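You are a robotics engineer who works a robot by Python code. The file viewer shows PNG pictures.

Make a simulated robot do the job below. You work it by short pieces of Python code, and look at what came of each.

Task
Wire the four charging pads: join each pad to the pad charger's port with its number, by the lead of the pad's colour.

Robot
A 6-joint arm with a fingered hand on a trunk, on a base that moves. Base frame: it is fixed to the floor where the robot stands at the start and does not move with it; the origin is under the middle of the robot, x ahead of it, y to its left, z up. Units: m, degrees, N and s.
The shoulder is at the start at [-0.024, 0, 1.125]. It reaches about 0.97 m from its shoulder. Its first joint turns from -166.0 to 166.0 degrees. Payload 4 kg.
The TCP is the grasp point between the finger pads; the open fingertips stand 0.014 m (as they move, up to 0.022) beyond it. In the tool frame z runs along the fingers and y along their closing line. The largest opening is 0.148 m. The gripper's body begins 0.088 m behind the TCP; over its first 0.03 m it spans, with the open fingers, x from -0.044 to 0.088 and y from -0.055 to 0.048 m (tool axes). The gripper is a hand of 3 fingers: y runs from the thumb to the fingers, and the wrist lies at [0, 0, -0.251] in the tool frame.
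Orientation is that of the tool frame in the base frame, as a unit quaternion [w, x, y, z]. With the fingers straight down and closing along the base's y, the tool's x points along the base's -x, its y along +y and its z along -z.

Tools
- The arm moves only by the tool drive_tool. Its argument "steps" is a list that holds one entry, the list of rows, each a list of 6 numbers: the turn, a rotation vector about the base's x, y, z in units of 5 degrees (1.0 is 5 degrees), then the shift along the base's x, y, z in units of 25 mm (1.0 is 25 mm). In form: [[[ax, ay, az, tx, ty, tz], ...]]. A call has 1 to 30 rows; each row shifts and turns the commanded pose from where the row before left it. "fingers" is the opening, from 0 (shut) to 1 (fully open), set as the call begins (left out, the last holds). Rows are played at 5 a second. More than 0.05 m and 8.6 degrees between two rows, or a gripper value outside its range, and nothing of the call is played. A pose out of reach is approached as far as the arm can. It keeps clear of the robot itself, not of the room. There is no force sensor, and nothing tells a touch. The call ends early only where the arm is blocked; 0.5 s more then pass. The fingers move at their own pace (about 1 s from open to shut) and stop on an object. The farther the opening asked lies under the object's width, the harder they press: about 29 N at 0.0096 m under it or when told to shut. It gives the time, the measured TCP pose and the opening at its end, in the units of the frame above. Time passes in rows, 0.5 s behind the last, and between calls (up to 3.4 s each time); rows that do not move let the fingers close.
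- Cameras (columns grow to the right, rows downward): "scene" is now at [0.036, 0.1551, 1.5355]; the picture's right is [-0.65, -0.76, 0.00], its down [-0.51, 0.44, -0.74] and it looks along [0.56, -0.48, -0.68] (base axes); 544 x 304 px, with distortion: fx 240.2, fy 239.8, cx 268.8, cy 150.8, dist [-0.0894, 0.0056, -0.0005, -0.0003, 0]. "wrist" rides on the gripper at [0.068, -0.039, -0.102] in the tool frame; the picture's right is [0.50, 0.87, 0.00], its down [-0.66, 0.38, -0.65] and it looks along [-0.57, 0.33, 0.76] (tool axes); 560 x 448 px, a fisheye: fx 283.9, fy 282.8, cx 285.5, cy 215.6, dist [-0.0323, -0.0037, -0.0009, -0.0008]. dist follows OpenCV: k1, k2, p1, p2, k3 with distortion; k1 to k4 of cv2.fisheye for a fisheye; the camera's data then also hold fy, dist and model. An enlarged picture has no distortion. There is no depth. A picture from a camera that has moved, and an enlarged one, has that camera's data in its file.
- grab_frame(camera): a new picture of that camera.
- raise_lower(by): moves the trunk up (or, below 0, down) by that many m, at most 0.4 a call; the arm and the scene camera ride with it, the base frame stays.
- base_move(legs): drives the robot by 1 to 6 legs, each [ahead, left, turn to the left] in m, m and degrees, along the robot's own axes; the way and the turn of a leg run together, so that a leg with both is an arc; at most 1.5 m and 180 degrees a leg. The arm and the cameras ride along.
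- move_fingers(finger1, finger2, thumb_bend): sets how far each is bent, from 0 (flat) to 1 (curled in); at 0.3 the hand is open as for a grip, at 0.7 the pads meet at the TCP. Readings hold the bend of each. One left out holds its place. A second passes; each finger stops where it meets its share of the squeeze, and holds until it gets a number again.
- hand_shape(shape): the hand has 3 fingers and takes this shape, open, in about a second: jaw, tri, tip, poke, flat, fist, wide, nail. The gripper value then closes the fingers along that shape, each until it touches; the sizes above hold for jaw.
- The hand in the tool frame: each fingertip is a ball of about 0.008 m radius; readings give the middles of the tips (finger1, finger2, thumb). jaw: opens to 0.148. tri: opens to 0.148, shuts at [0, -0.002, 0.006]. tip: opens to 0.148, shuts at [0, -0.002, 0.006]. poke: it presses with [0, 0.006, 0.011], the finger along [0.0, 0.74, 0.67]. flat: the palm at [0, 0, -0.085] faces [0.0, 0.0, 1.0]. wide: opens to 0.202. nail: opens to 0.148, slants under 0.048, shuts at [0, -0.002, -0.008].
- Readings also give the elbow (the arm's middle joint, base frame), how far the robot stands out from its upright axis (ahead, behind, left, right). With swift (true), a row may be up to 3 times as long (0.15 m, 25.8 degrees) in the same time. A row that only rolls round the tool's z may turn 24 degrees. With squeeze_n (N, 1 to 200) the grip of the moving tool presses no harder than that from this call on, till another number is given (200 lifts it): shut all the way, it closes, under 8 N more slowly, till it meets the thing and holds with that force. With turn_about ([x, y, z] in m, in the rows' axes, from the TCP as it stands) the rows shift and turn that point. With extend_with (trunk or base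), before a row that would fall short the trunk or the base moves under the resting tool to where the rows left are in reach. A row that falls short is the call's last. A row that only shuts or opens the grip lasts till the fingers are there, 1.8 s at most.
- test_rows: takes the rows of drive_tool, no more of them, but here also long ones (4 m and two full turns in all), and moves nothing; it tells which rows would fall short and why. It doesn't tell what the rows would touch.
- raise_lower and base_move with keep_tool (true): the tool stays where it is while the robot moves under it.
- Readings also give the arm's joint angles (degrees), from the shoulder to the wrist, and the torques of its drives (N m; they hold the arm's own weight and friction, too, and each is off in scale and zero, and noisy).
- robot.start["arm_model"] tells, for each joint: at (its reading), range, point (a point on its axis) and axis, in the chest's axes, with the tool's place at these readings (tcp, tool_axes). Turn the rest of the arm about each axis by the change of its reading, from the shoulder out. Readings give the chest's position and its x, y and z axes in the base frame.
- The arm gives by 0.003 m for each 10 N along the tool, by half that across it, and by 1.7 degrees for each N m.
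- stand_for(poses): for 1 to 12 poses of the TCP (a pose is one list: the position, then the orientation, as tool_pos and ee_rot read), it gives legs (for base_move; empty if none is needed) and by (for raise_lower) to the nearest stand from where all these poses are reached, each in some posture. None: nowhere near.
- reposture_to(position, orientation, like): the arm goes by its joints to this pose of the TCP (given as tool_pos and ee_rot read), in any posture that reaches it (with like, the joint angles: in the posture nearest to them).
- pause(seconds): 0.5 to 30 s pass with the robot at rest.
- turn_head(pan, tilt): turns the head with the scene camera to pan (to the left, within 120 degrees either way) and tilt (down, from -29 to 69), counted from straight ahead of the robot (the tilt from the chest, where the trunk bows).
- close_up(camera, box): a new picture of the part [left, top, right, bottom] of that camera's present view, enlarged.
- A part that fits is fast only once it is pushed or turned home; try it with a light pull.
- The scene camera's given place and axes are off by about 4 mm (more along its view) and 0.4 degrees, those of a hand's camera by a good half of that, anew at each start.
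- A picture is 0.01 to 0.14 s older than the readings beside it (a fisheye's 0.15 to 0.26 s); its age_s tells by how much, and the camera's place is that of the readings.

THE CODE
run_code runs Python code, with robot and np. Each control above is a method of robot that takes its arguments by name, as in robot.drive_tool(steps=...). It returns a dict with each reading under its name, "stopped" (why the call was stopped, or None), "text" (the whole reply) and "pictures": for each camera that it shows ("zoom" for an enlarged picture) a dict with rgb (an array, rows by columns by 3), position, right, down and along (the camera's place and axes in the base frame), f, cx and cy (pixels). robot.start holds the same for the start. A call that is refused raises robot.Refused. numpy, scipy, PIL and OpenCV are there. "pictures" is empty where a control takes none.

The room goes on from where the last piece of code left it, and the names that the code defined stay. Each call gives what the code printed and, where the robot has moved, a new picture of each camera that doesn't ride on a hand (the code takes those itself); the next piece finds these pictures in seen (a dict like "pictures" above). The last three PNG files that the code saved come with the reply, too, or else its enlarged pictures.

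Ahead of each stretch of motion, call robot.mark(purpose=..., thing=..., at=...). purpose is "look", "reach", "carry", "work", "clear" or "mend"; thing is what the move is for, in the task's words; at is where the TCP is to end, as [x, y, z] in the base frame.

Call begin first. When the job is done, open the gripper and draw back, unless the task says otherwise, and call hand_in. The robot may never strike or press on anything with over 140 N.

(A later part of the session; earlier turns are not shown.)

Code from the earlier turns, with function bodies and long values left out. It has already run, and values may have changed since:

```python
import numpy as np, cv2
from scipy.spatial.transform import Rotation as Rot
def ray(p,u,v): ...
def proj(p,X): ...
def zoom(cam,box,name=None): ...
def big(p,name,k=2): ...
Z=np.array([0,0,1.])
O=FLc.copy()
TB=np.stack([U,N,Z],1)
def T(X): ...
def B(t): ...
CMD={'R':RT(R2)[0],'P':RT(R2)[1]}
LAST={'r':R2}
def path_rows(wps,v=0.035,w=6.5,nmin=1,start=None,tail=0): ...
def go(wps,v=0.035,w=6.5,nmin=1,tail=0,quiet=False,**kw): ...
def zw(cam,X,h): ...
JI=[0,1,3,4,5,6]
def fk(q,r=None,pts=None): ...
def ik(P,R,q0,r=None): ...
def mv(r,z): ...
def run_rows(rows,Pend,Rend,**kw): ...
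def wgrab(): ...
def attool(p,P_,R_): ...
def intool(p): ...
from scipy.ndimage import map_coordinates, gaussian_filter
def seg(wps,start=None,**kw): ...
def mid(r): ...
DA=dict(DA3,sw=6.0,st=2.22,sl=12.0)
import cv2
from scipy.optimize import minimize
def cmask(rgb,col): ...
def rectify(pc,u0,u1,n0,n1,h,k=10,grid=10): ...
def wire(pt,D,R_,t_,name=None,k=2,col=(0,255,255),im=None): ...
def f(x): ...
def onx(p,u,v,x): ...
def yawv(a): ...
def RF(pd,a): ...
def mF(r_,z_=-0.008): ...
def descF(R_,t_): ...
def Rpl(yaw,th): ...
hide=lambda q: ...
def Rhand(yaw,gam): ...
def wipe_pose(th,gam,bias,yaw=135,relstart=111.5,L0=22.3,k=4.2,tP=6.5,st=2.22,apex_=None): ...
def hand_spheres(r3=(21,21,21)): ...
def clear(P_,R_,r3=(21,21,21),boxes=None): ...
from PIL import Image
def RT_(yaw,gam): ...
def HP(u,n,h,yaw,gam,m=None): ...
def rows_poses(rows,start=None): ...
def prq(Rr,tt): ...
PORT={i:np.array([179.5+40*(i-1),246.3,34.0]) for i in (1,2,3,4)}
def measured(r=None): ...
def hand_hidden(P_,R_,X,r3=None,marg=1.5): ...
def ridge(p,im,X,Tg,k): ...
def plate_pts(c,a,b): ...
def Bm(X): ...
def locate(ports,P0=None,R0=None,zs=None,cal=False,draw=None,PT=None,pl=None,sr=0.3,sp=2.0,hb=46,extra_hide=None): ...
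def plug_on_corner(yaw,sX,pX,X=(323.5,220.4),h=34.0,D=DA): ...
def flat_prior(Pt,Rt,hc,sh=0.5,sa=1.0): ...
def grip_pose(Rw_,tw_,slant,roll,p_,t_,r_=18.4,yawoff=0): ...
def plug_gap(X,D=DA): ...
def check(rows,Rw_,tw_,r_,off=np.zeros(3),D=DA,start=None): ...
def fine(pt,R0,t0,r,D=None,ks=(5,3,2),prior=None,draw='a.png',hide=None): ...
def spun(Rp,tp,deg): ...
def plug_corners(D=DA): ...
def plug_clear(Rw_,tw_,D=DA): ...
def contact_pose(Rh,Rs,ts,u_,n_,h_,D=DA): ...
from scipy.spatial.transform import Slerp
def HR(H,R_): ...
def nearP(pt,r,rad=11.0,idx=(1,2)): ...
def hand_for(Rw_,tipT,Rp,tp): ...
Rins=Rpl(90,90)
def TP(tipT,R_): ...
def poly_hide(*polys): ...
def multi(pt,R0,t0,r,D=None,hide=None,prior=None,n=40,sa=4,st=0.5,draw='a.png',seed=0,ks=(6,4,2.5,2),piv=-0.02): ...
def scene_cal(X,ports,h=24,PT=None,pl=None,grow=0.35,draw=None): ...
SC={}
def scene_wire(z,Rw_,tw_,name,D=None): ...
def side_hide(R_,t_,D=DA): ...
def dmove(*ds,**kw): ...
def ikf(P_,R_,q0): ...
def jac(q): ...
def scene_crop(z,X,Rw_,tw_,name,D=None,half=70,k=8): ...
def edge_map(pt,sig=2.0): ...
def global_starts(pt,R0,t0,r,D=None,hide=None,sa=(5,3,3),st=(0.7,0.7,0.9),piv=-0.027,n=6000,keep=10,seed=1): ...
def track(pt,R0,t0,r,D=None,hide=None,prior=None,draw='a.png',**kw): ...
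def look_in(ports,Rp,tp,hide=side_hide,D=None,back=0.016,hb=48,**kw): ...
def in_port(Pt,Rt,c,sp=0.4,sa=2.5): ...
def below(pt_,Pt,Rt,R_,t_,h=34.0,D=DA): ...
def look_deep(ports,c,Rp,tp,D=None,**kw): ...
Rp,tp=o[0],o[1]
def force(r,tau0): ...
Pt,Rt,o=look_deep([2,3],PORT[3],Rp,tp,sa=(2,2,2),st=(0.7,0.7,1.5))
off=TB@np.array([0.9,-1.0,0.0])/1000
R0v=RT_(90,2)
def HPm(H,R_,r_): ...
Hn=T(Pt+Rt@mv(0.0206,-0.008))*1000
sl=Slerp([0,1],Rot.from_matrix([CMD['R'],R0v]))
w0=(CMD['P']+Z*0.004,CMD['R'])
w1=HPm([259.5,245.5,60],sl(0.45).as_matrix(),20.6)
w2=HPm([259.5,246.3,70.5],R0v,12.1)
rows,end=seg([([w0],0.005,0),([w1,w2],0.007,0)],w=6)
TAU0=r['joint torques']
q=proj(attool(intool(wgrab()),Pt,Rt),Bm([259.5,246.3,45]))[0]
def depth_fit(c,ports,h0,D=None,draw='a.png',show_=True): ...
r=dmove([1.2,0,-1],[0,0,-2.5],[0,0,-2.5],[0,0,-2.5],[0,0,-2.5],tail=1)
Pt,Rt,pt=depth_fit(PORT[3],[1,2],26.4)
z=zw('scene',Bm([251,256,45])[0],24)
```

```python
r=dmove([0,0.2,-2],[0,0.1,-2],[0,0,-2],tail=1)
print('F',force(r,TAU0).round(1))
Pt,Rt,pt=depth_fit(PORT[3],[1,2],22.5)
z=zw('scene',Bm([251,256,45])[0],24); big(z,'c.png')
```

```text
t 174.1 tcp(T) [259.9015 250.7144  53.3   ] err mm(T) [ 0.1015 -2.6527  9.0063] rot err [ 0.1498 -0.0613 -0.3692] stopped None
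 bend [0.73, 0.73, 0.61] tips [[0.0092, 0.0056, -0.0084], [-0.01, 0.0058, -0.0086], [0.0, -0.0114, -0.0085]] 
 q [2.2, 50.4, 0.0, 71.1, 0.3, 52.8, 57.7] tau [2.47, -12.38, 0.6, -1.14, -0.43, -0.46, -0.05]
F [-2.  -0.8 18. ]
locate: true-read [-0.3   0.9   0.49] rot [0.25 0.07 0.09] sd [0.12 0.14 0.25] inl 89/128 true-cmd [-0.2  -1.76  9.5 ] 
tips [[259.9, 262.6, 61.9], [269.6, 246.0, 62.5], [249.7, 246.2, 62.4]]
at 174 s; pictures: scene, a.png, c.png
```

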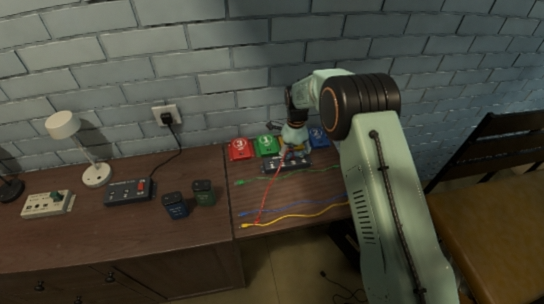

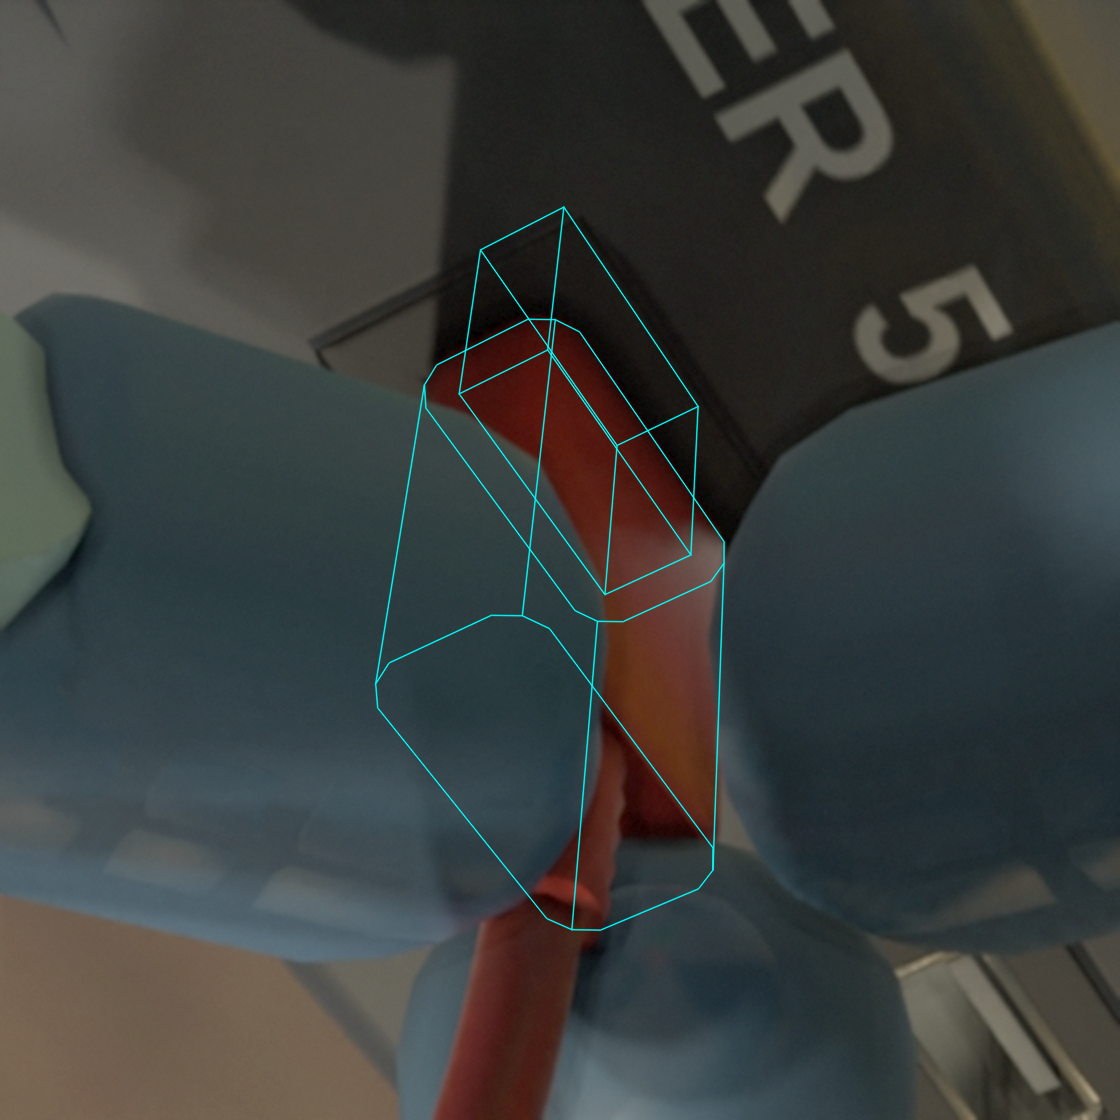

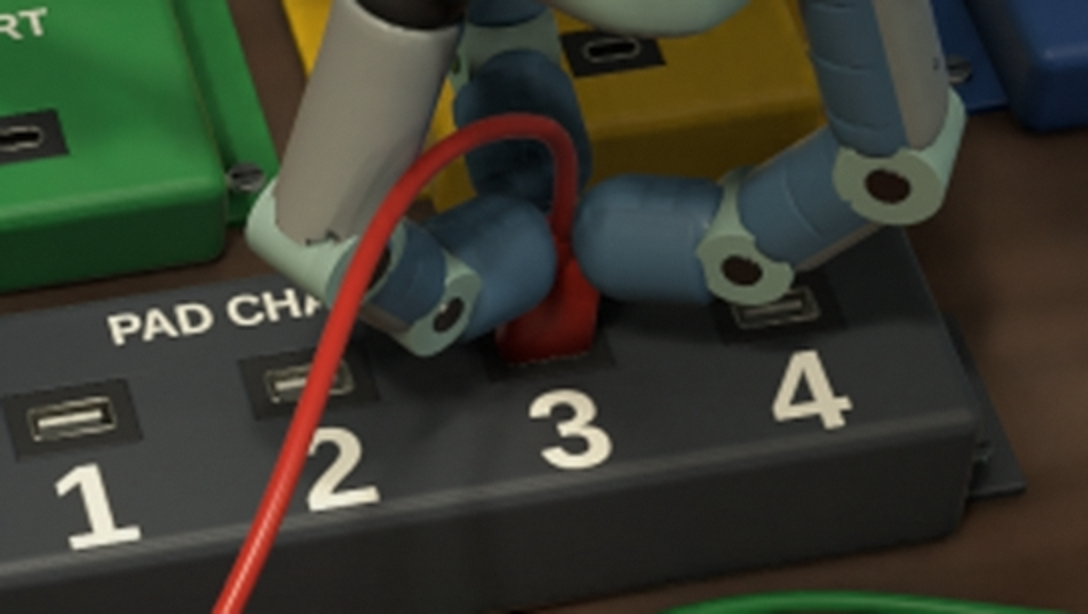

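```python
r=dmove([0,0.1,-2],[0,0,-2],tail=1)
print('F',force(r,TAU0).round(1))
Pt,Rt,pt=depth_fit(PORT[3],[1,2],22.5)
z=zw('scene',Bm([251,256,45])[0],24); big(z,'c.png')
```

```text
t 175.2 tcp(T) [259.6225 250.9428  52.8   ] err mm(T) [-0.1775 -2.5243 12.5063] rot err [ 0.1498 -0.0613 -0.3692] stopped None
 bend [0.73, 0.73, 0.61] tips [[0.0092, 0.0056, -0.0084], [-0.01, 0.0058, -0.0086], [0.0, -0.0114, -0.0085]] 
 q [2.2, 50.6, 0.0, 70.9, 0.3, 52.9, 57.8] tau [2.16, -8.6, 0.5, -0.14, -0.17, -1.1, -0.04]
F [-1.4 -3.1 25.1]
locate: true-read [-0.22  0.86  0.32] rot [0.27 0.04 0.1 ] sd [0.12 0.13 0.25] inl 87/128 true-cmd [-0.39 -1.67 12.83] 
tips [[259.7, 262.8, 61.2], [269.4, 246.2, 61.9], [249.5, 246.4, 61.8]]
at 175 s; pictures: scene, a.png, c.png
```

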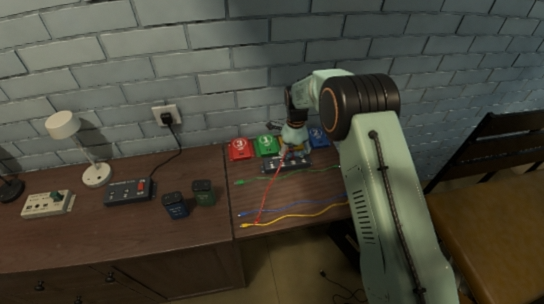

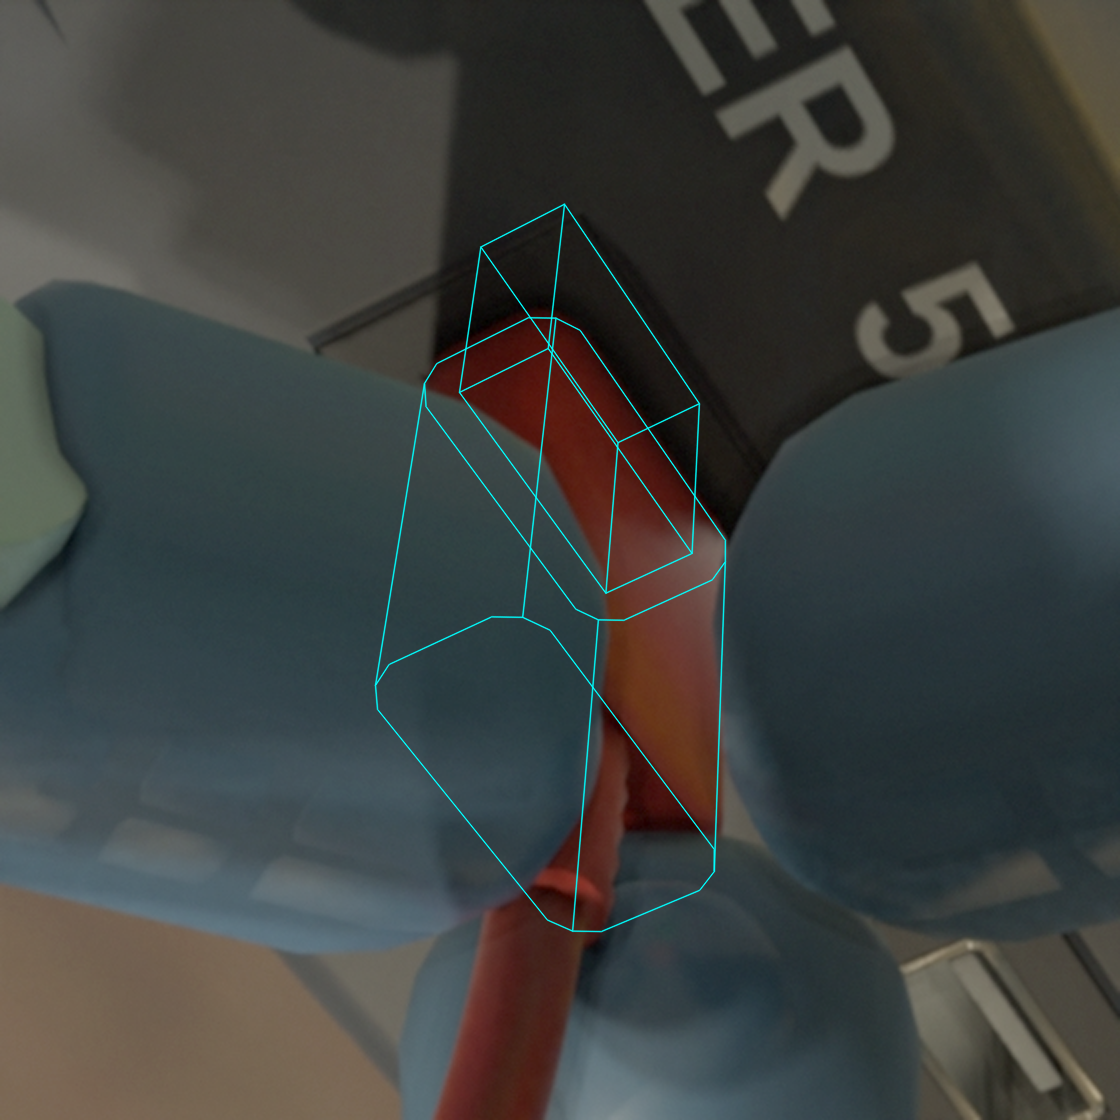

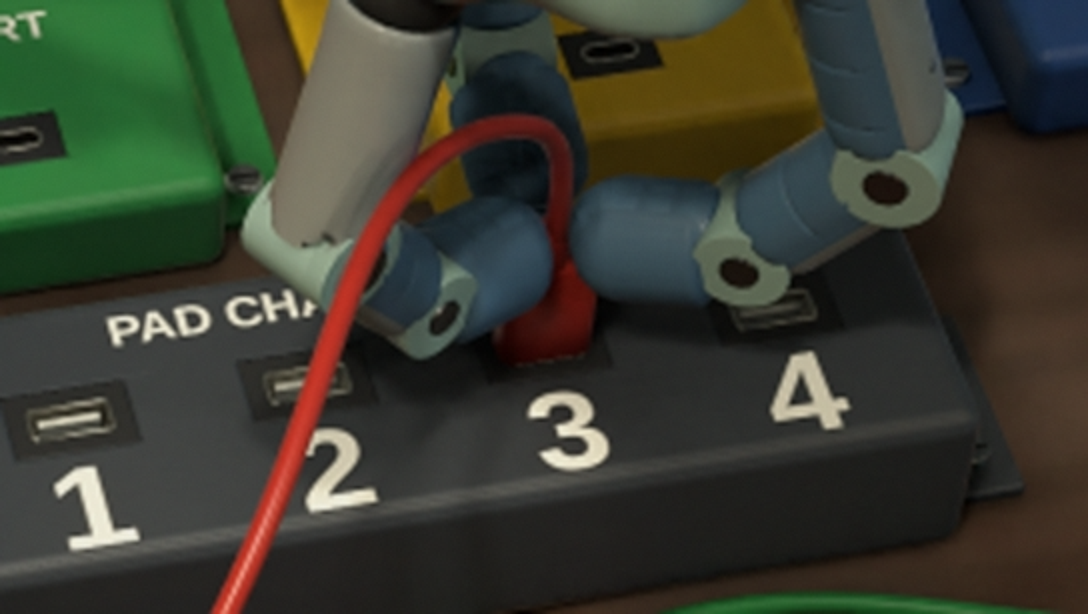

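```python
z=zw('scene',B([0.16,0.10,0]),50); big(z,'a.png')
zc_=dict(z); zc_['position']=np.array(z['position'])+TB@np.array([SC['d'][0],SC['d'][1],0])/1000
z2=zw('scene',B([0.075,0.065,0]),20); big(z2,'b.png')
z2=dict(z2); z2['position']=np.array(z2['position'])+TB@np.array([SC['d'][0],SC['d'][1],0])/1000
Image.fromarray(rectify(z2,10,150,0,110,3,k=8,grid=10)).save('c.png')
```

```text
at 175 s; pictures: a.png, b.png, c.png
```

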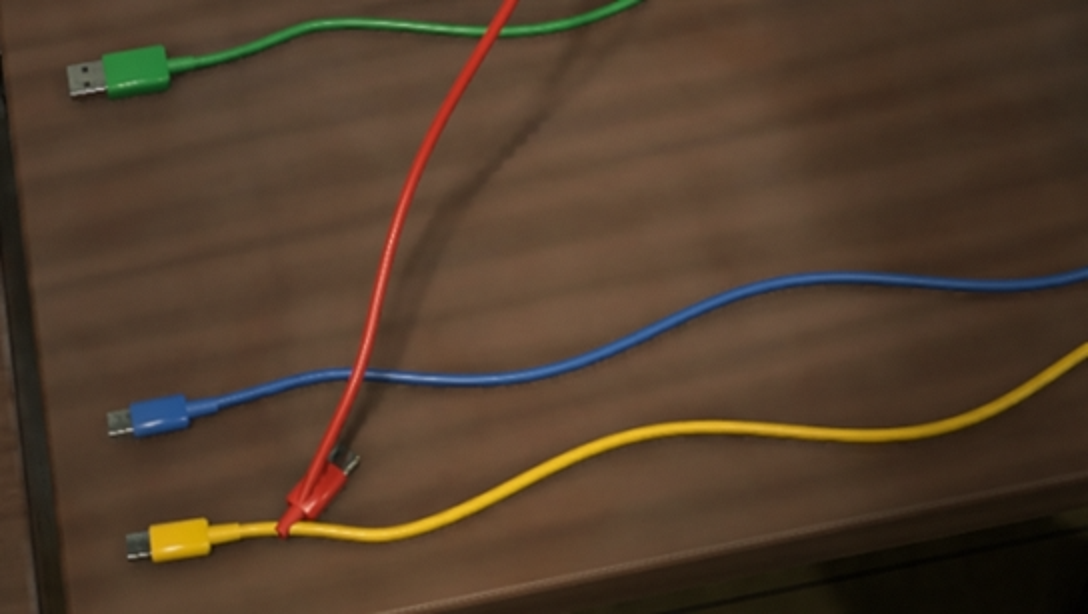

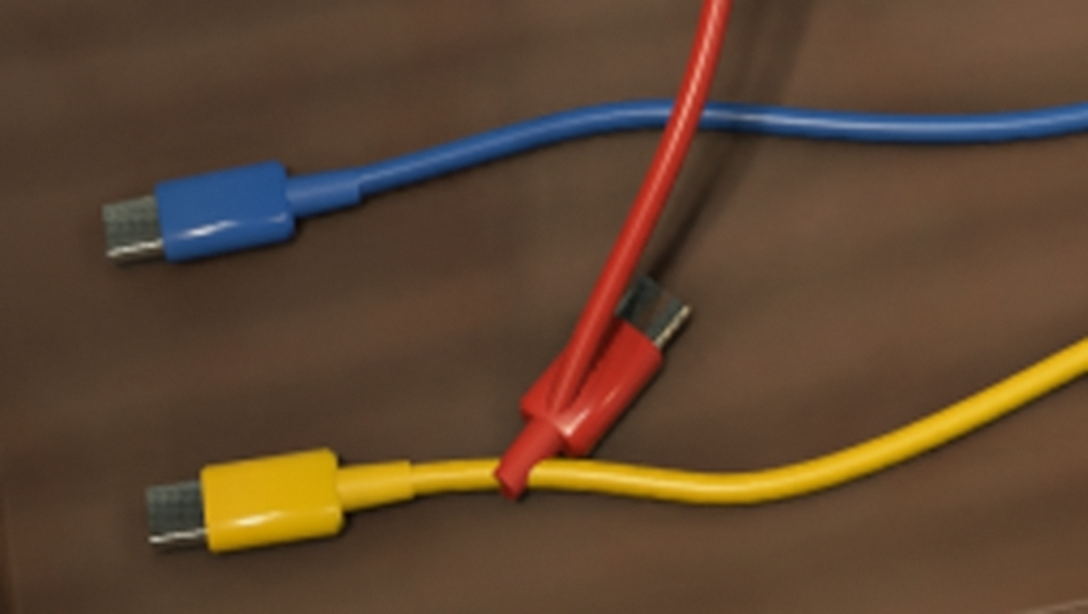

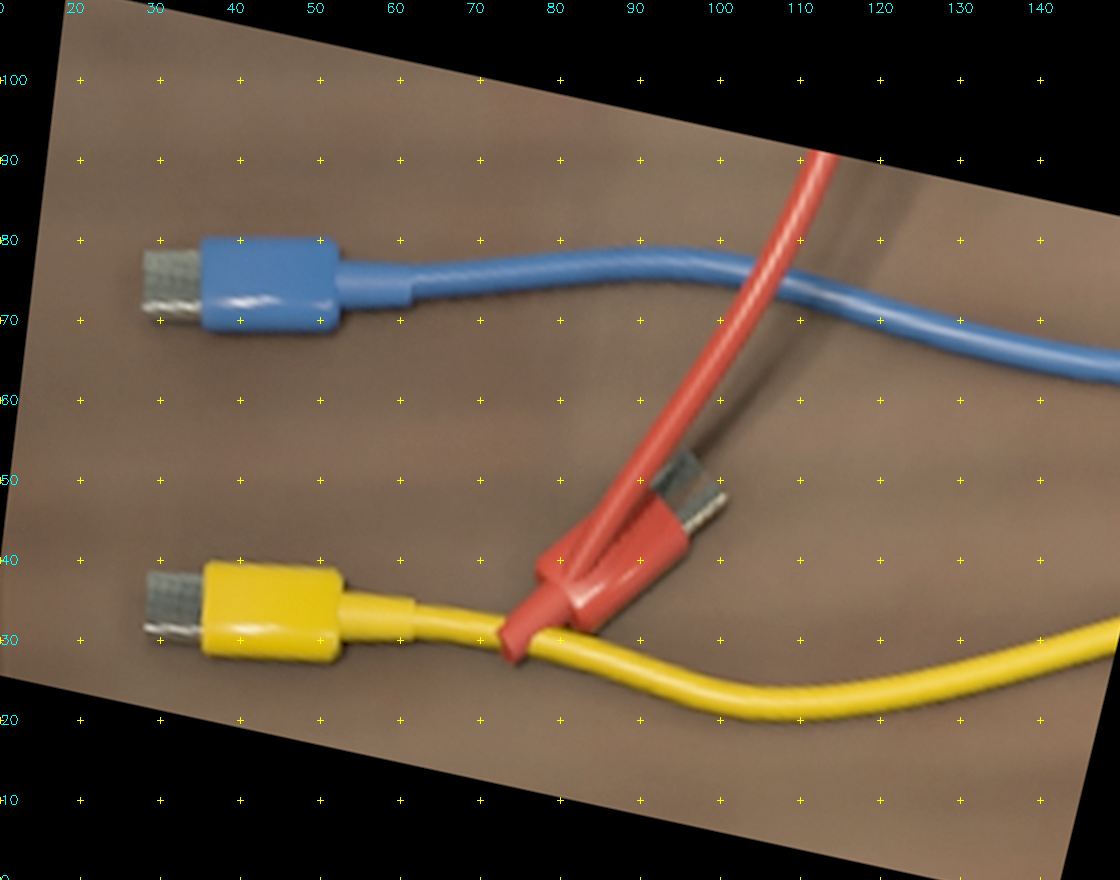

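```python
z=zw('scene',B([0.17,0.0,-0.01]),60); big(z,'a.png')
z=dict(z); z['position']=np.array(z['position'])+TB@np.array([SC['d'][0],SC['d'][1],0])/1000
Image.fromarray(rectify(z,40,320,-70,80,0,k=4,grid=20)).save('b.png')
print(T(fk(np.array(r['joint angles']))[2][1])*1000, r['stands out'])
for u_ in (130,170,210,250,300,350):
  for gam in (10,20):
    R_=RT_(270,gam); P_=Bm([u_,-22,-25])[0]-R_@mv(0.016,-0.008)
    print(u_,gam,ik(P_,R_,np.array([0,30,0,130,0,20,-120.])))
# cord in 3D from the two cameras
Pt,Rt=locate([1,2])
pw=attool(intool(wgrab()),Pt,Rt); big(pw,'c.png')
```

```text
[ 236.1865 -369.5038  325.591 ] [0.663, 0.279, 0.349, 0.26]
130 10 (array([ -19.1,   38.7,    0. ,  137. ,   24.7,  -13.5, -126. ]), 0.0)
130 20 (array([ -21.6,   41.2,    0. ,  142.5,   19.2,  -30.9, -117.4]), 0.0)
170 10 (array([ -12.2,   38.3,    0. ,  138.9,   14.3,  -14.8, -122.3]), 0.0)
170 20 (array([ -13.9,   41.1,    0. ,  144.5,   11.6,  -33. , -117.6]), 0.0)
210 10 (array([  -5. ,   38.2,    0. ,  139.9,    5.5,  -15.6, -120.7]), 0.0)
210 20 (array([  -5.7,   41.1,    0. ,  145.6,    4.6,  -34.2, -118.9]), 0.0)
250 10 (array([   2.4,   38.1,    0. ,  140.1,   -2.8,  -15.7, -119.8]), 0.0)
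250 20 (array([   2.7,   41.1,    0. ,  145.7,   -2.4,  -34.3, -120.7]), 0.0)
300 10 (array([  11.5,   38.3,    0. ,  139. ,  -13.6,  -14.9, -118. ]), 0.0)
300 20 (array([  13.1,   41.1,    0. ,  144.6,  -11.1,  -33.1, -122.4]), 0.0)
350 10 (array([  20. ,   38.8,    0. ,  136.6,  -26.9,  -13.2, -113.1]), 0.0)
350 20 (array([  22.6,   41.2,    0. ,  142. ,  -20.6,  -30.5, -122.5]), 0.0)
locate: true-read [-0.22  0.86  0.32] rot [0.27 0.03 0.1 ] sd [0.12 0.13 0.25] inl 91/128 true-cmd [-0.4  -1.66 12.83]
at 175 s; pictures: a.png, b.png, c.png
```

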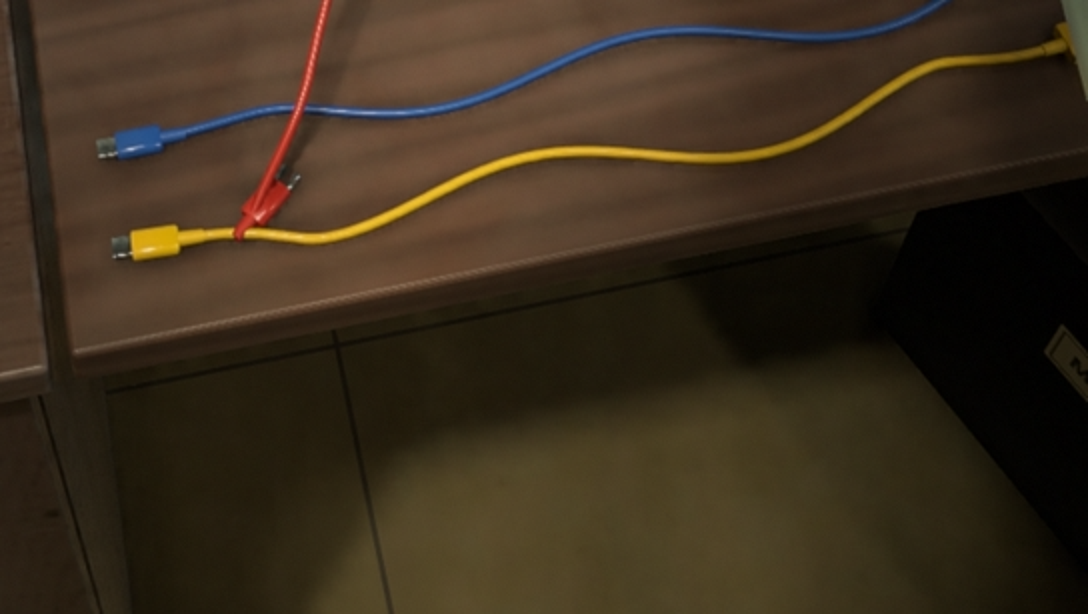

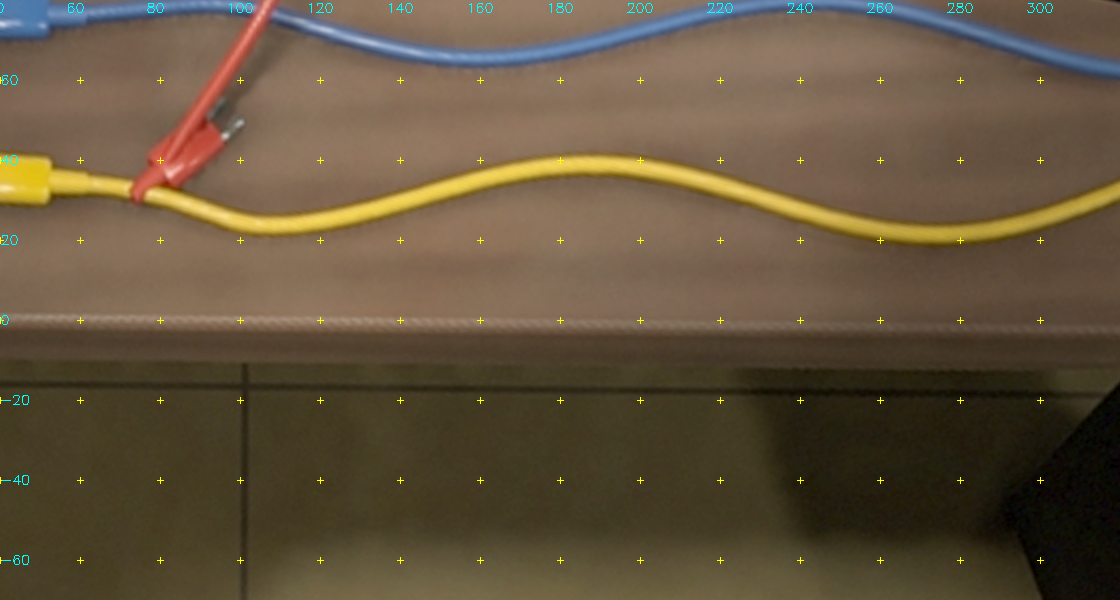

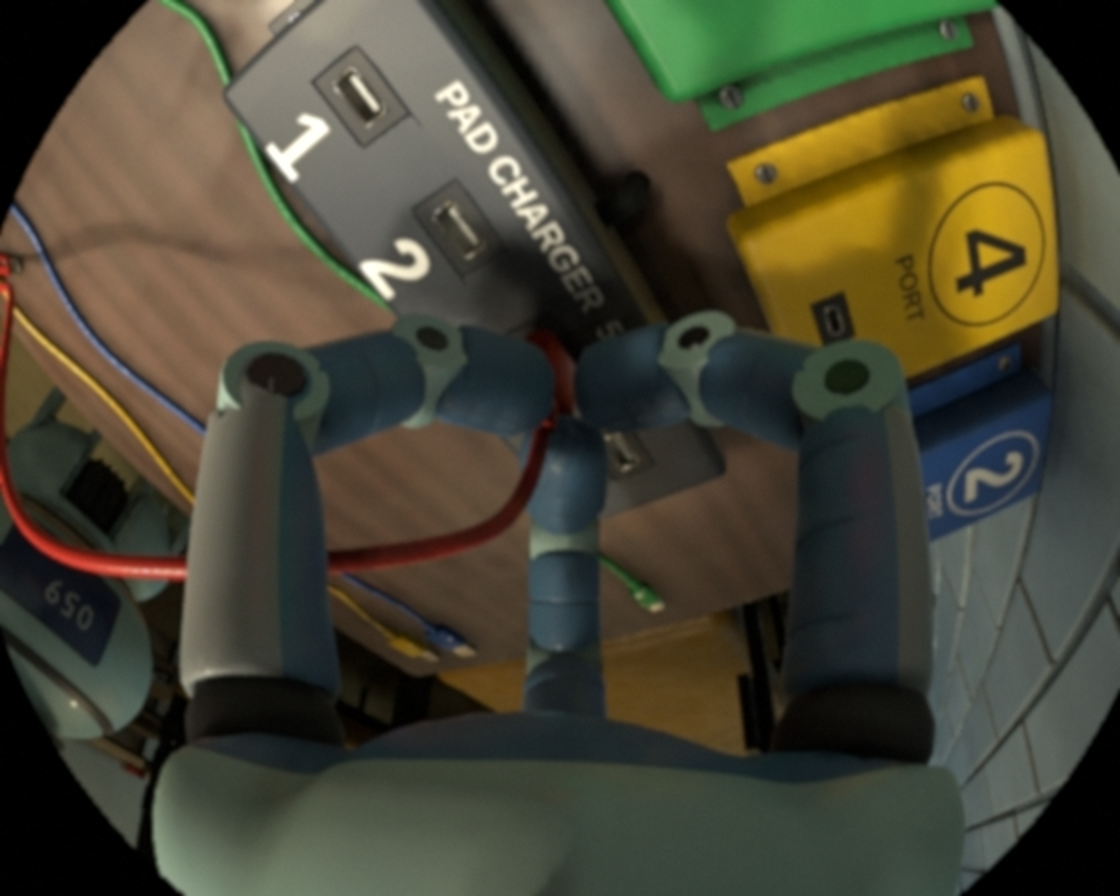

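```python
def scene_pic(X=None,h=None):
    z=dict(zw('scene',X+TB@np.array([-0.008,0.010,0]),h) if X is not None else robot.grab_frame(camera='scene')['pictures']['scene'])
    z['position']=np.array(z['position'])+TB@np.array([SC['d'][0],SC['d'][1],0])/1000; return z
zs_=scene_pic(Bm([170,140,50])[0],90); big(zs_,'a.png')
wpts=np.array([[545,430],[530,490],[490,530],[420,553],[340,562],[180,571],[110,568],[60,553],[25,525],[5,480],[2,400],[5,330],[7,295]])/2
m=cmask(zs_['rgb'],'red'); print(m.shape,m.dtype,m.max())
md=gaussian_filter(m.astype(float),1.0)
for q in wpts:
    o_,d_=ray(pw,*q); s=np.arange(0.04,0.40,0.0005); X=o_+s[:,None]*d_; qq=proj(zs_,X)
    v=map_coordinates(md,[qq[:,1],qq[:,0]],order=1); ok=(v>0.3)&(((X-O)@TB)[:,2]>-0.003)
    idx=np.where(ok)[0]; gr=np.split(idx,np.where(np.diff(idx)>2)[0]+1) if len(idx) else []
    print(q,[(T(X[int(np.round(np.average(g,weights=v[g])))])*1000).round(0).tolist()+[len(g)] for g in gr])
```

```text
(307, 544) float32 1.0
[272.5 215. ] [[222.0, 274.0, 115.0, 32], [248.0, 255.0, 79.0, 14]]
[265. 245.] [[253.0, 249.0, 87.0, 13]]
[245. 265.] [[253.0, 242.0, 94.0, 11]]
[210.  276.5] [[218.0, 265.0, 129.0, 15], [244.0, 235.0, 103.0, 12]]
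[170. 281.] [[216.0, 258.0, 129.0, 36], [234.0, 228.0, 109.0, 14], [249.0, 205.0, 93.0, 23]]
[ 90.  285.5] [[217.0, 208.0, 118.0, 8], [273.0, 7.0, 33.0, 15], [281.0, -23.0, 20.0, 5], [284.0, -33.0, 16.0, 18]]
[ 55. 284.] [[209.0, 192.0, 120.0, 19], [238.0, -2.0, 55.0, 10], [246.0, -58.0, 36.0, 1]]
[ 30.  276.5] [[200.0, 178.0, 120.0, 23]]
[ 12.5 262.5] [[190.0, 164.0, 117.0, 18]]
[  2.5 240. ] [[178.0, 146.0, 107.0, 32]]
[  1. 200.] [[162.0, 136.0, 88.0, 30]]
[  2.5 165. ] [[143.0, 123.0, 65.0, 37]]
[  3.5 147.5] [[129.0, 109.0, 49.0, 53]]
at 175 s; pictures: a.png
```

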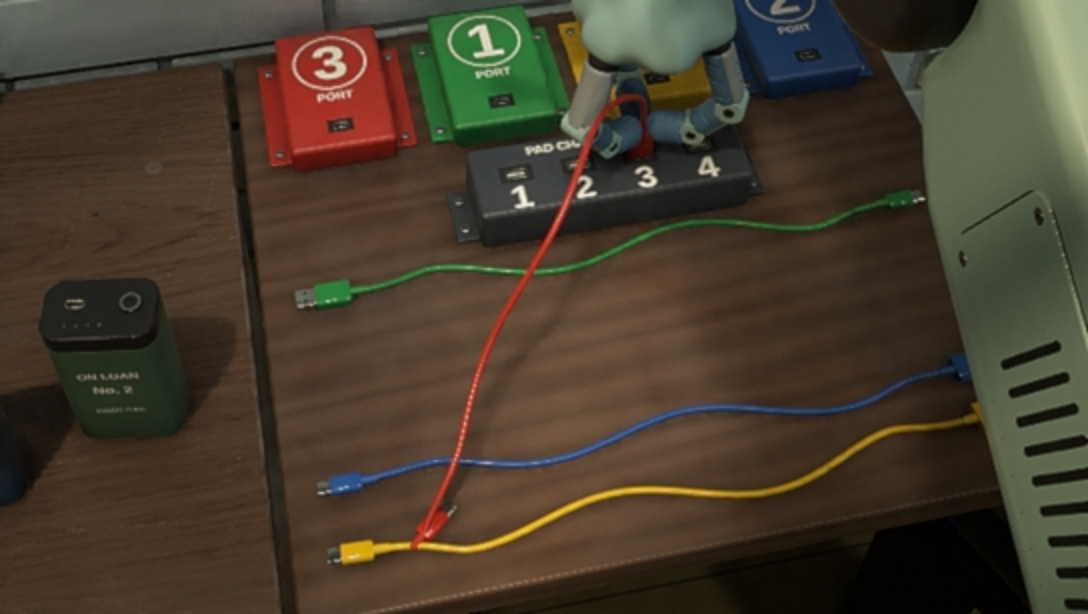

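```python
def elastica(l,L,end,n=30,th0=None,P=0,edge=None):
    """planar rod clamped upright at (0,64); l=(EI/w)^(1/3); end pinned, or loaded by P (mm of cord) and resting on an edge"""
    ds=L/n
    def pts(th): return np.concatenate([[[0,64]],[0,64]+ds*np.cumsum(np.stack([np.cos(th),np.sin(th)],1),0)])
    def E(th):
        k=np.diff(np.concatenate([[np.pi/2],th])); w_=np.ones(n); w_[0]=2; p_=pts(th)
        e=0.5*l**3*(w_*k**2).sum()/ds+ds*p_[1:,1].sum()+P*p_[-1,1]
        if edge: 
            pen=np.minimum(edge-p_[:,0],2-p_[:,1]); e+=200*(np.maximum(pen,0)**2).sum()
        else: e+=200*(np.minimum(p_[:,1]-2,0)**2).sum()
        return e/1e4
    th=th0 if th0 is not None else np.interp(np.arange(n),[0,6,n],[1.4,-0.2,-0.6])
    cons=[{'type':'eq','fun':lambda th:(pts(th)[-1]-end)/10}] if end is not None else []
    s=minimize(E,th,constraints=cons,method='SLSQP',options=dict(maxiter=500)); return pts(s.x),s.fun*1e4,s.x
a_=np.array([259.5,246.3]);b_=np.array([74,29.]);dd=np.linalg.norm(b_-a_);e_=(b_-a_)/dd
imw=cv2.resize(pw['rgb'],None,fx=2,fy=2,interpolation=cv2.INTER_CUBIC); ims=cv2.resize(zs_['rgb'],None,fx=2,fy=2,interpolation=cv2.INTER_CUBIC)
for (l,L),col in zip(((50,345),(70,345),(110,345),(70,330)),((255,255,0),(0,255,255),(255,0,255),(255,255,255))):
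    p_,E0,th=elastica(l,L,np.array([dd,5])); p2,E1,_=elastica(l,L,np.array([dd+2,5]),th0=th)
    print(l,L,'tension in mm of cord',round((E1-E0)/2),'apex',p_[p_[:,1].argmax()].round(),'end slope',np.degrees(th[-3:]).round(),p_[[-3,-5,-7]].round().tolist())
    X=Bm(np.column_stack([a_+p_[:,:1]*e_,p_[:,1]]))
    for im_,pc_ in ((imw,pw),(ims,zs_)):
        for q in proj(pc_,X): cv2.circle(im_,(int(q[0]*2),int(q[1]*2)),2,col,-1)
Image.fromarray(imw).save('a.png');Image.fromarray(ims).save('b.png')
```

```text
50 345 tension in mm of cord -88 apex [31. 90.] end slope [3. 5. 7.] [[263.0, 3.0], [240.0, 2.0], [217.0, 2.0]]
70 345 tension in mm of cord -110 apex [ 36. 101.] end slope [3. 4. 5.] [[263.0, 3.0], [240.0, 2.0], [217.0, 2.0]]
110 345 tension in mm of cord -20 apex [ 62. 118.] end slope [-29. -28. -28.] [[265.0, 16.0], [245.0, 27.0], [226.0, 39.0]]
70 330 tension in mm of cord -18 apex [28. 93.] end slope [3. 4. 5.] [[264.0, 3.0], [242.0, 2.0], [220.0, 2.0]]
at 175 s; pictures: a.png, b.png
```

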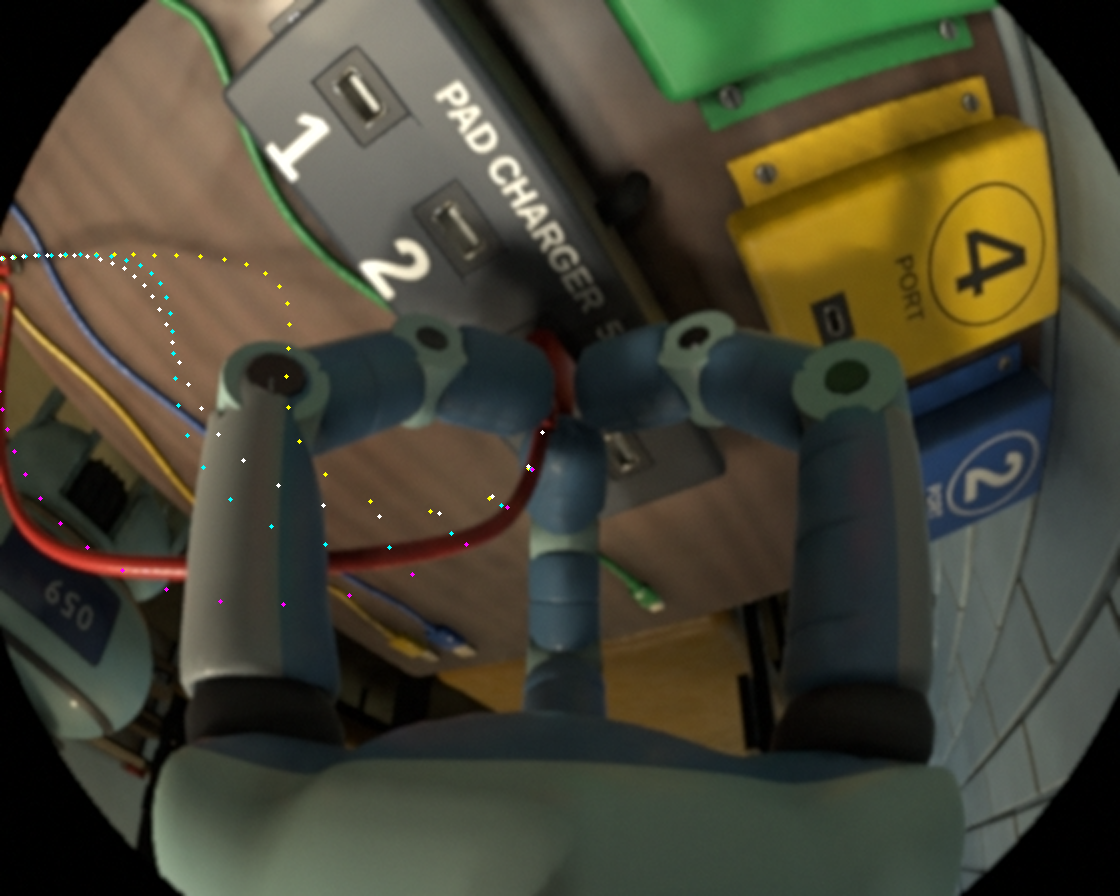

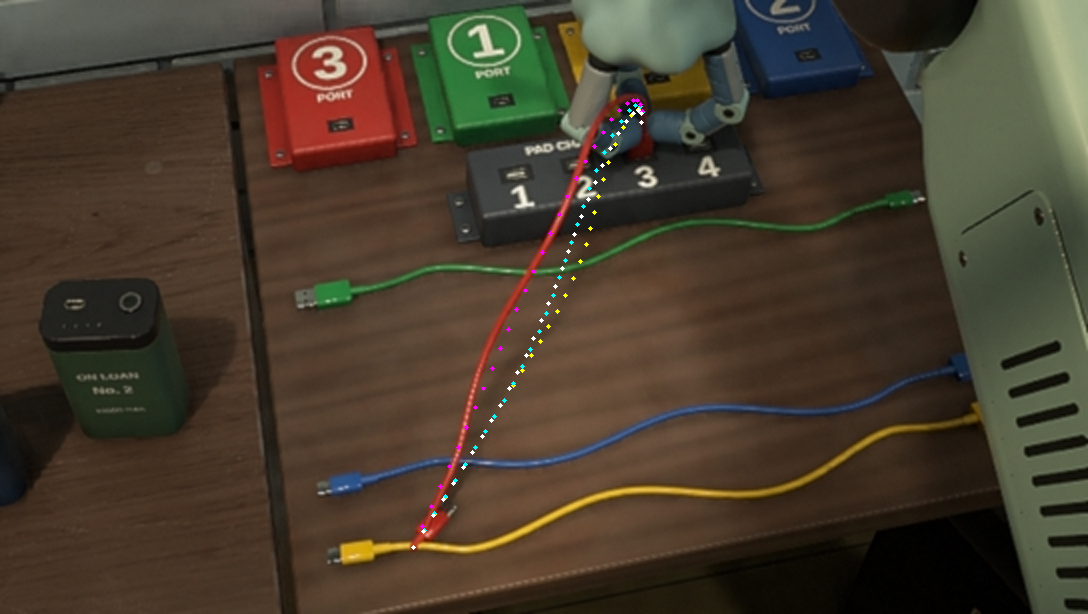

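```python
def hang(l,L,edge,P,n=46):
    ds=L/n
    def pts(th): return np.concatenate([[[0,64]],[0,64]+ds*np.cumsum(np.stack([np.cos(th),np.sin(th)],1),0)])
    def E(th):
        k=np.diff(np.concatenate([[np.pi/2],th])); w_=np.ones(n); w_[0]=2; p_=pts(th)
        return (0.5*l**3*(w_*k**2).sum()/ds+ds*p_[1:,1].sum()+P*p_[-1,1])/1e4
    res=[]
    for ov in range(2,12):
        cons=[{'type':'eq','fun':lambda th:(pts(th)[-1-ov]-[edge,1])/10},{'type':'ineq','fun':lambda th:(pts(th)[:-1-ov,1]-0.9)/10}]
        s=minimize(E,np.interp(np.arange(n),[0,9,n],[1.4,-0.2,-0.6]),constraints=cons,method='SLSQP',options=dict(maxiter=400))
        p_=pts(s.x); res.append((ov*ds,s.fun*1e4,p_[-1]-[edge,0],np.degrees(s.x[-1-ov]),p_[:,1].max()))
    return res
for edge in (250,265):
  for P in (150,400):
    print('edge',edge,'P',P); R0_=hang(110,345,edge,P)
    for a,b in zip(R0_[:-1],R0_[1:]): print('  over %.0f end %s slope %.0f apex %.0f  pull-out force %.0f'%(a[0],a[2].round(),a[3],a[4],-(b[1]-a[1])/(b[0]-a[0])))
```

```text
edge 250 P 150
  over 15 end [ 10. -10.] slope -49 apex 126  pull-out force 223
  over 22 end [ 15. -16.] slope -48 apex 121  pull-out force 177
  over 30 end [ 20. -21.] slope -46 apex 116  pull-out force 110
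  over 38 end [ 26. -26.] slope -43 apex 110  pull-out force 8
  over 45 end [ 32. -31.] slope -41 apex 105  pull-out force -158
  over 52 end [ 38. -35.] slope -38 apex 99  pull-out force -454
  over 60 end [ 44. -39.] slope -34 apex 93  pull-out force -1074
  over 68 end [ 51. -43.] slope -30 apex 86  pull-out force -2749
  over 75 end [ 59. -45.] slope -25 apex 78  pull-out force -10328
edge 250 P 400
  over 15 end [  9. -11.] slope -54 apex 126  pull-out force 422
  over 22 end [ 13. -18.] slope -53 apex 120  pull-out force 374
  over 30 end [ 17. -24.] slope -52 apex 115  pull-out force 303
  over 38 end [ 21. -30.] slope -51 apex 110  pull-out force 195
  over 45 end [ 25. -37.] slope -48 apex 104  pull-out force 21
  over 52 end [ 29. -43.] slope -45 apex 98  pull-out force -288
  over 60 end [ 34. -48.] slope -41 apex 92  pull-out force -926
  over 68 end [ 39. -53.] slope -36 apex 85  pull-out force -2631
  over 75 end [ 45. -58.] slope -30 apex 78  pull-out force -10246
edge 265 P 150
  over 15 end [11. -9.] slope -40 apex 118  pull-out force 122
  over 22 end [ 17. -13.] slope -38 apex 113  pull-out force 27
  over 30 end [ 23. -18.] slope -36 apex 107  pull-out force -127
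  over 38 end [ 30. -22.] slope -34 apex 101  pull-out force -402
  over 45 end [ 36. -25.] slope -31 apex 94  pull-out force -974
  over 52 end [ 43. -29.] slope -27 apex 87  pull-out force -2497
  over 60 end [ 51. -31.] slope -23 apex 79  pull-out force -9135
  over 68 end [ 58. -33.] slope -18 apex 71  pull-out force -12940567
  over 75 end [17. 14.] slope -13 apex 64  pull-out force 10526824
edge 265 P 400
  over 15 end [ 10. -10.] slope -45 apex 118  pull-out force 297
  over 22 end [ 15. -16.] slope -45 apex 112  pull-out force 199
  over 30 end [ 20. -21.] slope -44 apex 106  pull-out force 39
  over 38 end [ 25. -27.] slope -41 apex 100  pull-out force -246
  over 45 end [ 30. -33.] slope -38 apex 93  pull-out force -834
  over 52 end [ 35. -38.] slope -34 apex 87  pull-out force -2384
  over 60 end [ 42. -42.] slope -28 apex 79  pull-out force -9057
  over 68 end [ 49. -45.] slope -20 apex 71  pull-out force -700377322
  over 75 end [3. 9.] slope -13 apex 64  pull-out force -900224424128
at 175 s; pictures: none, as the robot has not moved
```

```python
robot.mark(purpose='work',thing='light pull on the red wide plug',at=[float(x) for x in CMD['P']+Z*0.017])
r=dmove([0,-0.2,5],[0,-0.2,5],[0,0,2.5],[0,0,0],[0,0,2],[0,0,2],fingers=0.02,squeeze_n=5)
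print('F',force(r,[1.3,-25.6,0,-5.9,0,0.05,-0.08]).round(1))
Pt,Rt,pt=depth_fit(PORT[3],[1,2],22.2)
```

```text
t 176.9 tcp(T) [259.1285 250.1644  56.3   ] err mm(T) [-0.6715 -2.9027 -0.4937] rot err [-0.0603 -0.1527 -0.3676] stopped None
 bend [0.76, 0.74, 0.62] tips [[0.0052, 0.0029, -0.0098], [-0.0081, 0.0052, -0.0077], [0.0003, -0.0098, -0.0086]] 
 q [2.1, 49.8, 0.0, 71.8, 0.2, 52.9, 57.9] tau [1.58, -27.14, 0.54, -6.84, -0.08, -0.3, -0.12]
F [-0.5 -1.4 -1.5]
locate: true-read [0.11 0.37 0.02] rot [0.28 0.08 0.06] sd [0.13 0.14 0.25] inl 87/128 true-cmd [-0.56 -2.54 -0.48] 
tips [[259.2, 256.8, 65.9], [267.8, 246.3, 64.2], [250.6, 246.2, 65.0]]
at 177 s; pictures: scene, a.png
```

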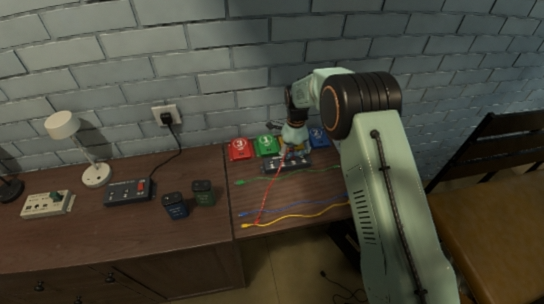

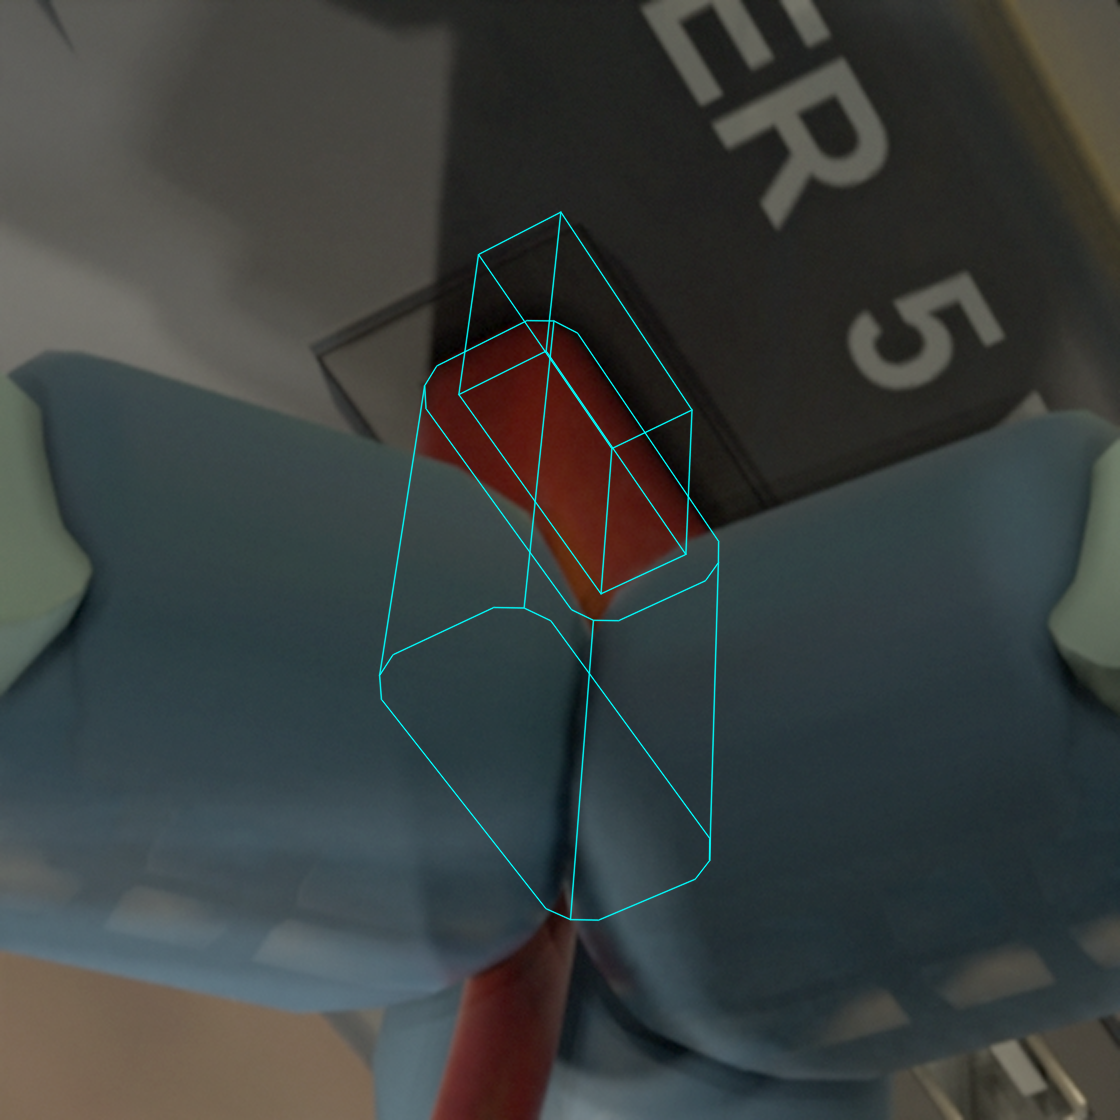

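```python
def HW(H,yaw,gam,r_=20,off=None):
    R_=RT_(yaw,gam); return (Bm(H)[0]-R_@mv(r_/1000,-0.008)-(0 if off is None else TB@np.array(off)/1000),R_)
def preview(rows,r3=(21,21,21),every=1,extra=None):
    q=np.array(LAST['r']['joint angles'])
    for i,(P_,R_) in enumerate(rows_poses(rows)):
        q,e=ik(P_,R_,q)
        if i%every==0: print(i,(T(P_+R_@mv(r3[1]/1000,-0.008))*1000).round(0),clear(P_,R_,r3),q,e if e>0.001 else '',extra(P_,R_) if extra else '')
wps=[HW([259.5,249,85],90,2),HW([258,252,135],95,0),HW([215,200,158],135,-6),HW([150,120,120],190,-14),HW([110,70,62],222,-19),HW([102,60,48],228,-20)]
rows=path_rows(wps,v=0.028,w=8,tail=3)
preview(rows[:-3],every=2); print(len(rows))
robot.mark(purpose='reach',thing='small plug of the red lead, by its cord',at=[float(x) for x in wps[-1][0]])
r=run_rows(rows,*wps[-1],fingers=0.2,squeeze_n=200)
big(wgrab(),'w.png')
zs_=scene_pic(Bm([90,50,15])[0],30); big(zs_,'a.png')
```

```text
0 [260. 246.  76.] {'table': 66.1} [ 2.  49.6  0.  70.   0.2 54.8 57.7]  
2 [257. 250. 125.] {'table': 115.7} [ 1.8 44.8  0.  70.7  0.3 57.3 53.1]  
4 [244. 234. 143.] {'table': 133.9} [ 0.7 39.4  0.  78.   1.5 53.3 39.9]  
6 [227. 213. 152.] {'table': 142.9} [-0.4 34.7  0.  85.6  3.6 48.7 23.9]  
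8 [210. 193. 154.] {'table': 145.7} [-1.4 31.2  0.  92.   7.1 45.3  6.7]  
10 [192. 170. 144.] {'table': 135.0} [ -2.   29.7   0.   97.2  12.   43.  -12. ]  
12 [174. 147. 133.] {'table': 124.1} [ -3.   29.    0.  101.2  16.3  41.9 -30.4]  
14 [155. 125. 121.] {'table': 112.8} [ -4.2  28.9   0.  104.3  19.7  41.8 -47.7]  
16 [135. 101.  97.] {'table': 88.7} [ -5.9  31.1   0.  106.   21.6  42.4 -63.6]  
18 [116.  77.  69.] {'table': 60.2} [ -8.2  34.5   0.  106.6  21.8  43.  -77.5]  
20 [102.  60.  48.] {'table': 39.2} [-10.1  37.3   0.  106.4  21.1  43.3 -85.3]  
24
t 181.8 tcp(T) [94.7986 48.1938 44.8   ] err mm(T) [ 0.9172 -2.7896  0.8973] rot err [ 0.06    0.1107 -0.3074] stopped None
 bend [0.67, 0.67, 0.55] tips [[0.0184, 0.0111, -0.0088], [-0.02, 0.0106, -0.0086], [-0.0004, -0.0226, -0.0088]] 
 q [-9.9, 37.0, 0.0, 107.1, 21.4, 43.0, -85.5] tau [1.3, -19.77, 0.4, -4.22, 0.1, 0.2, -0.01]
at 182 s; pictures: scene, w.png, a.png
```

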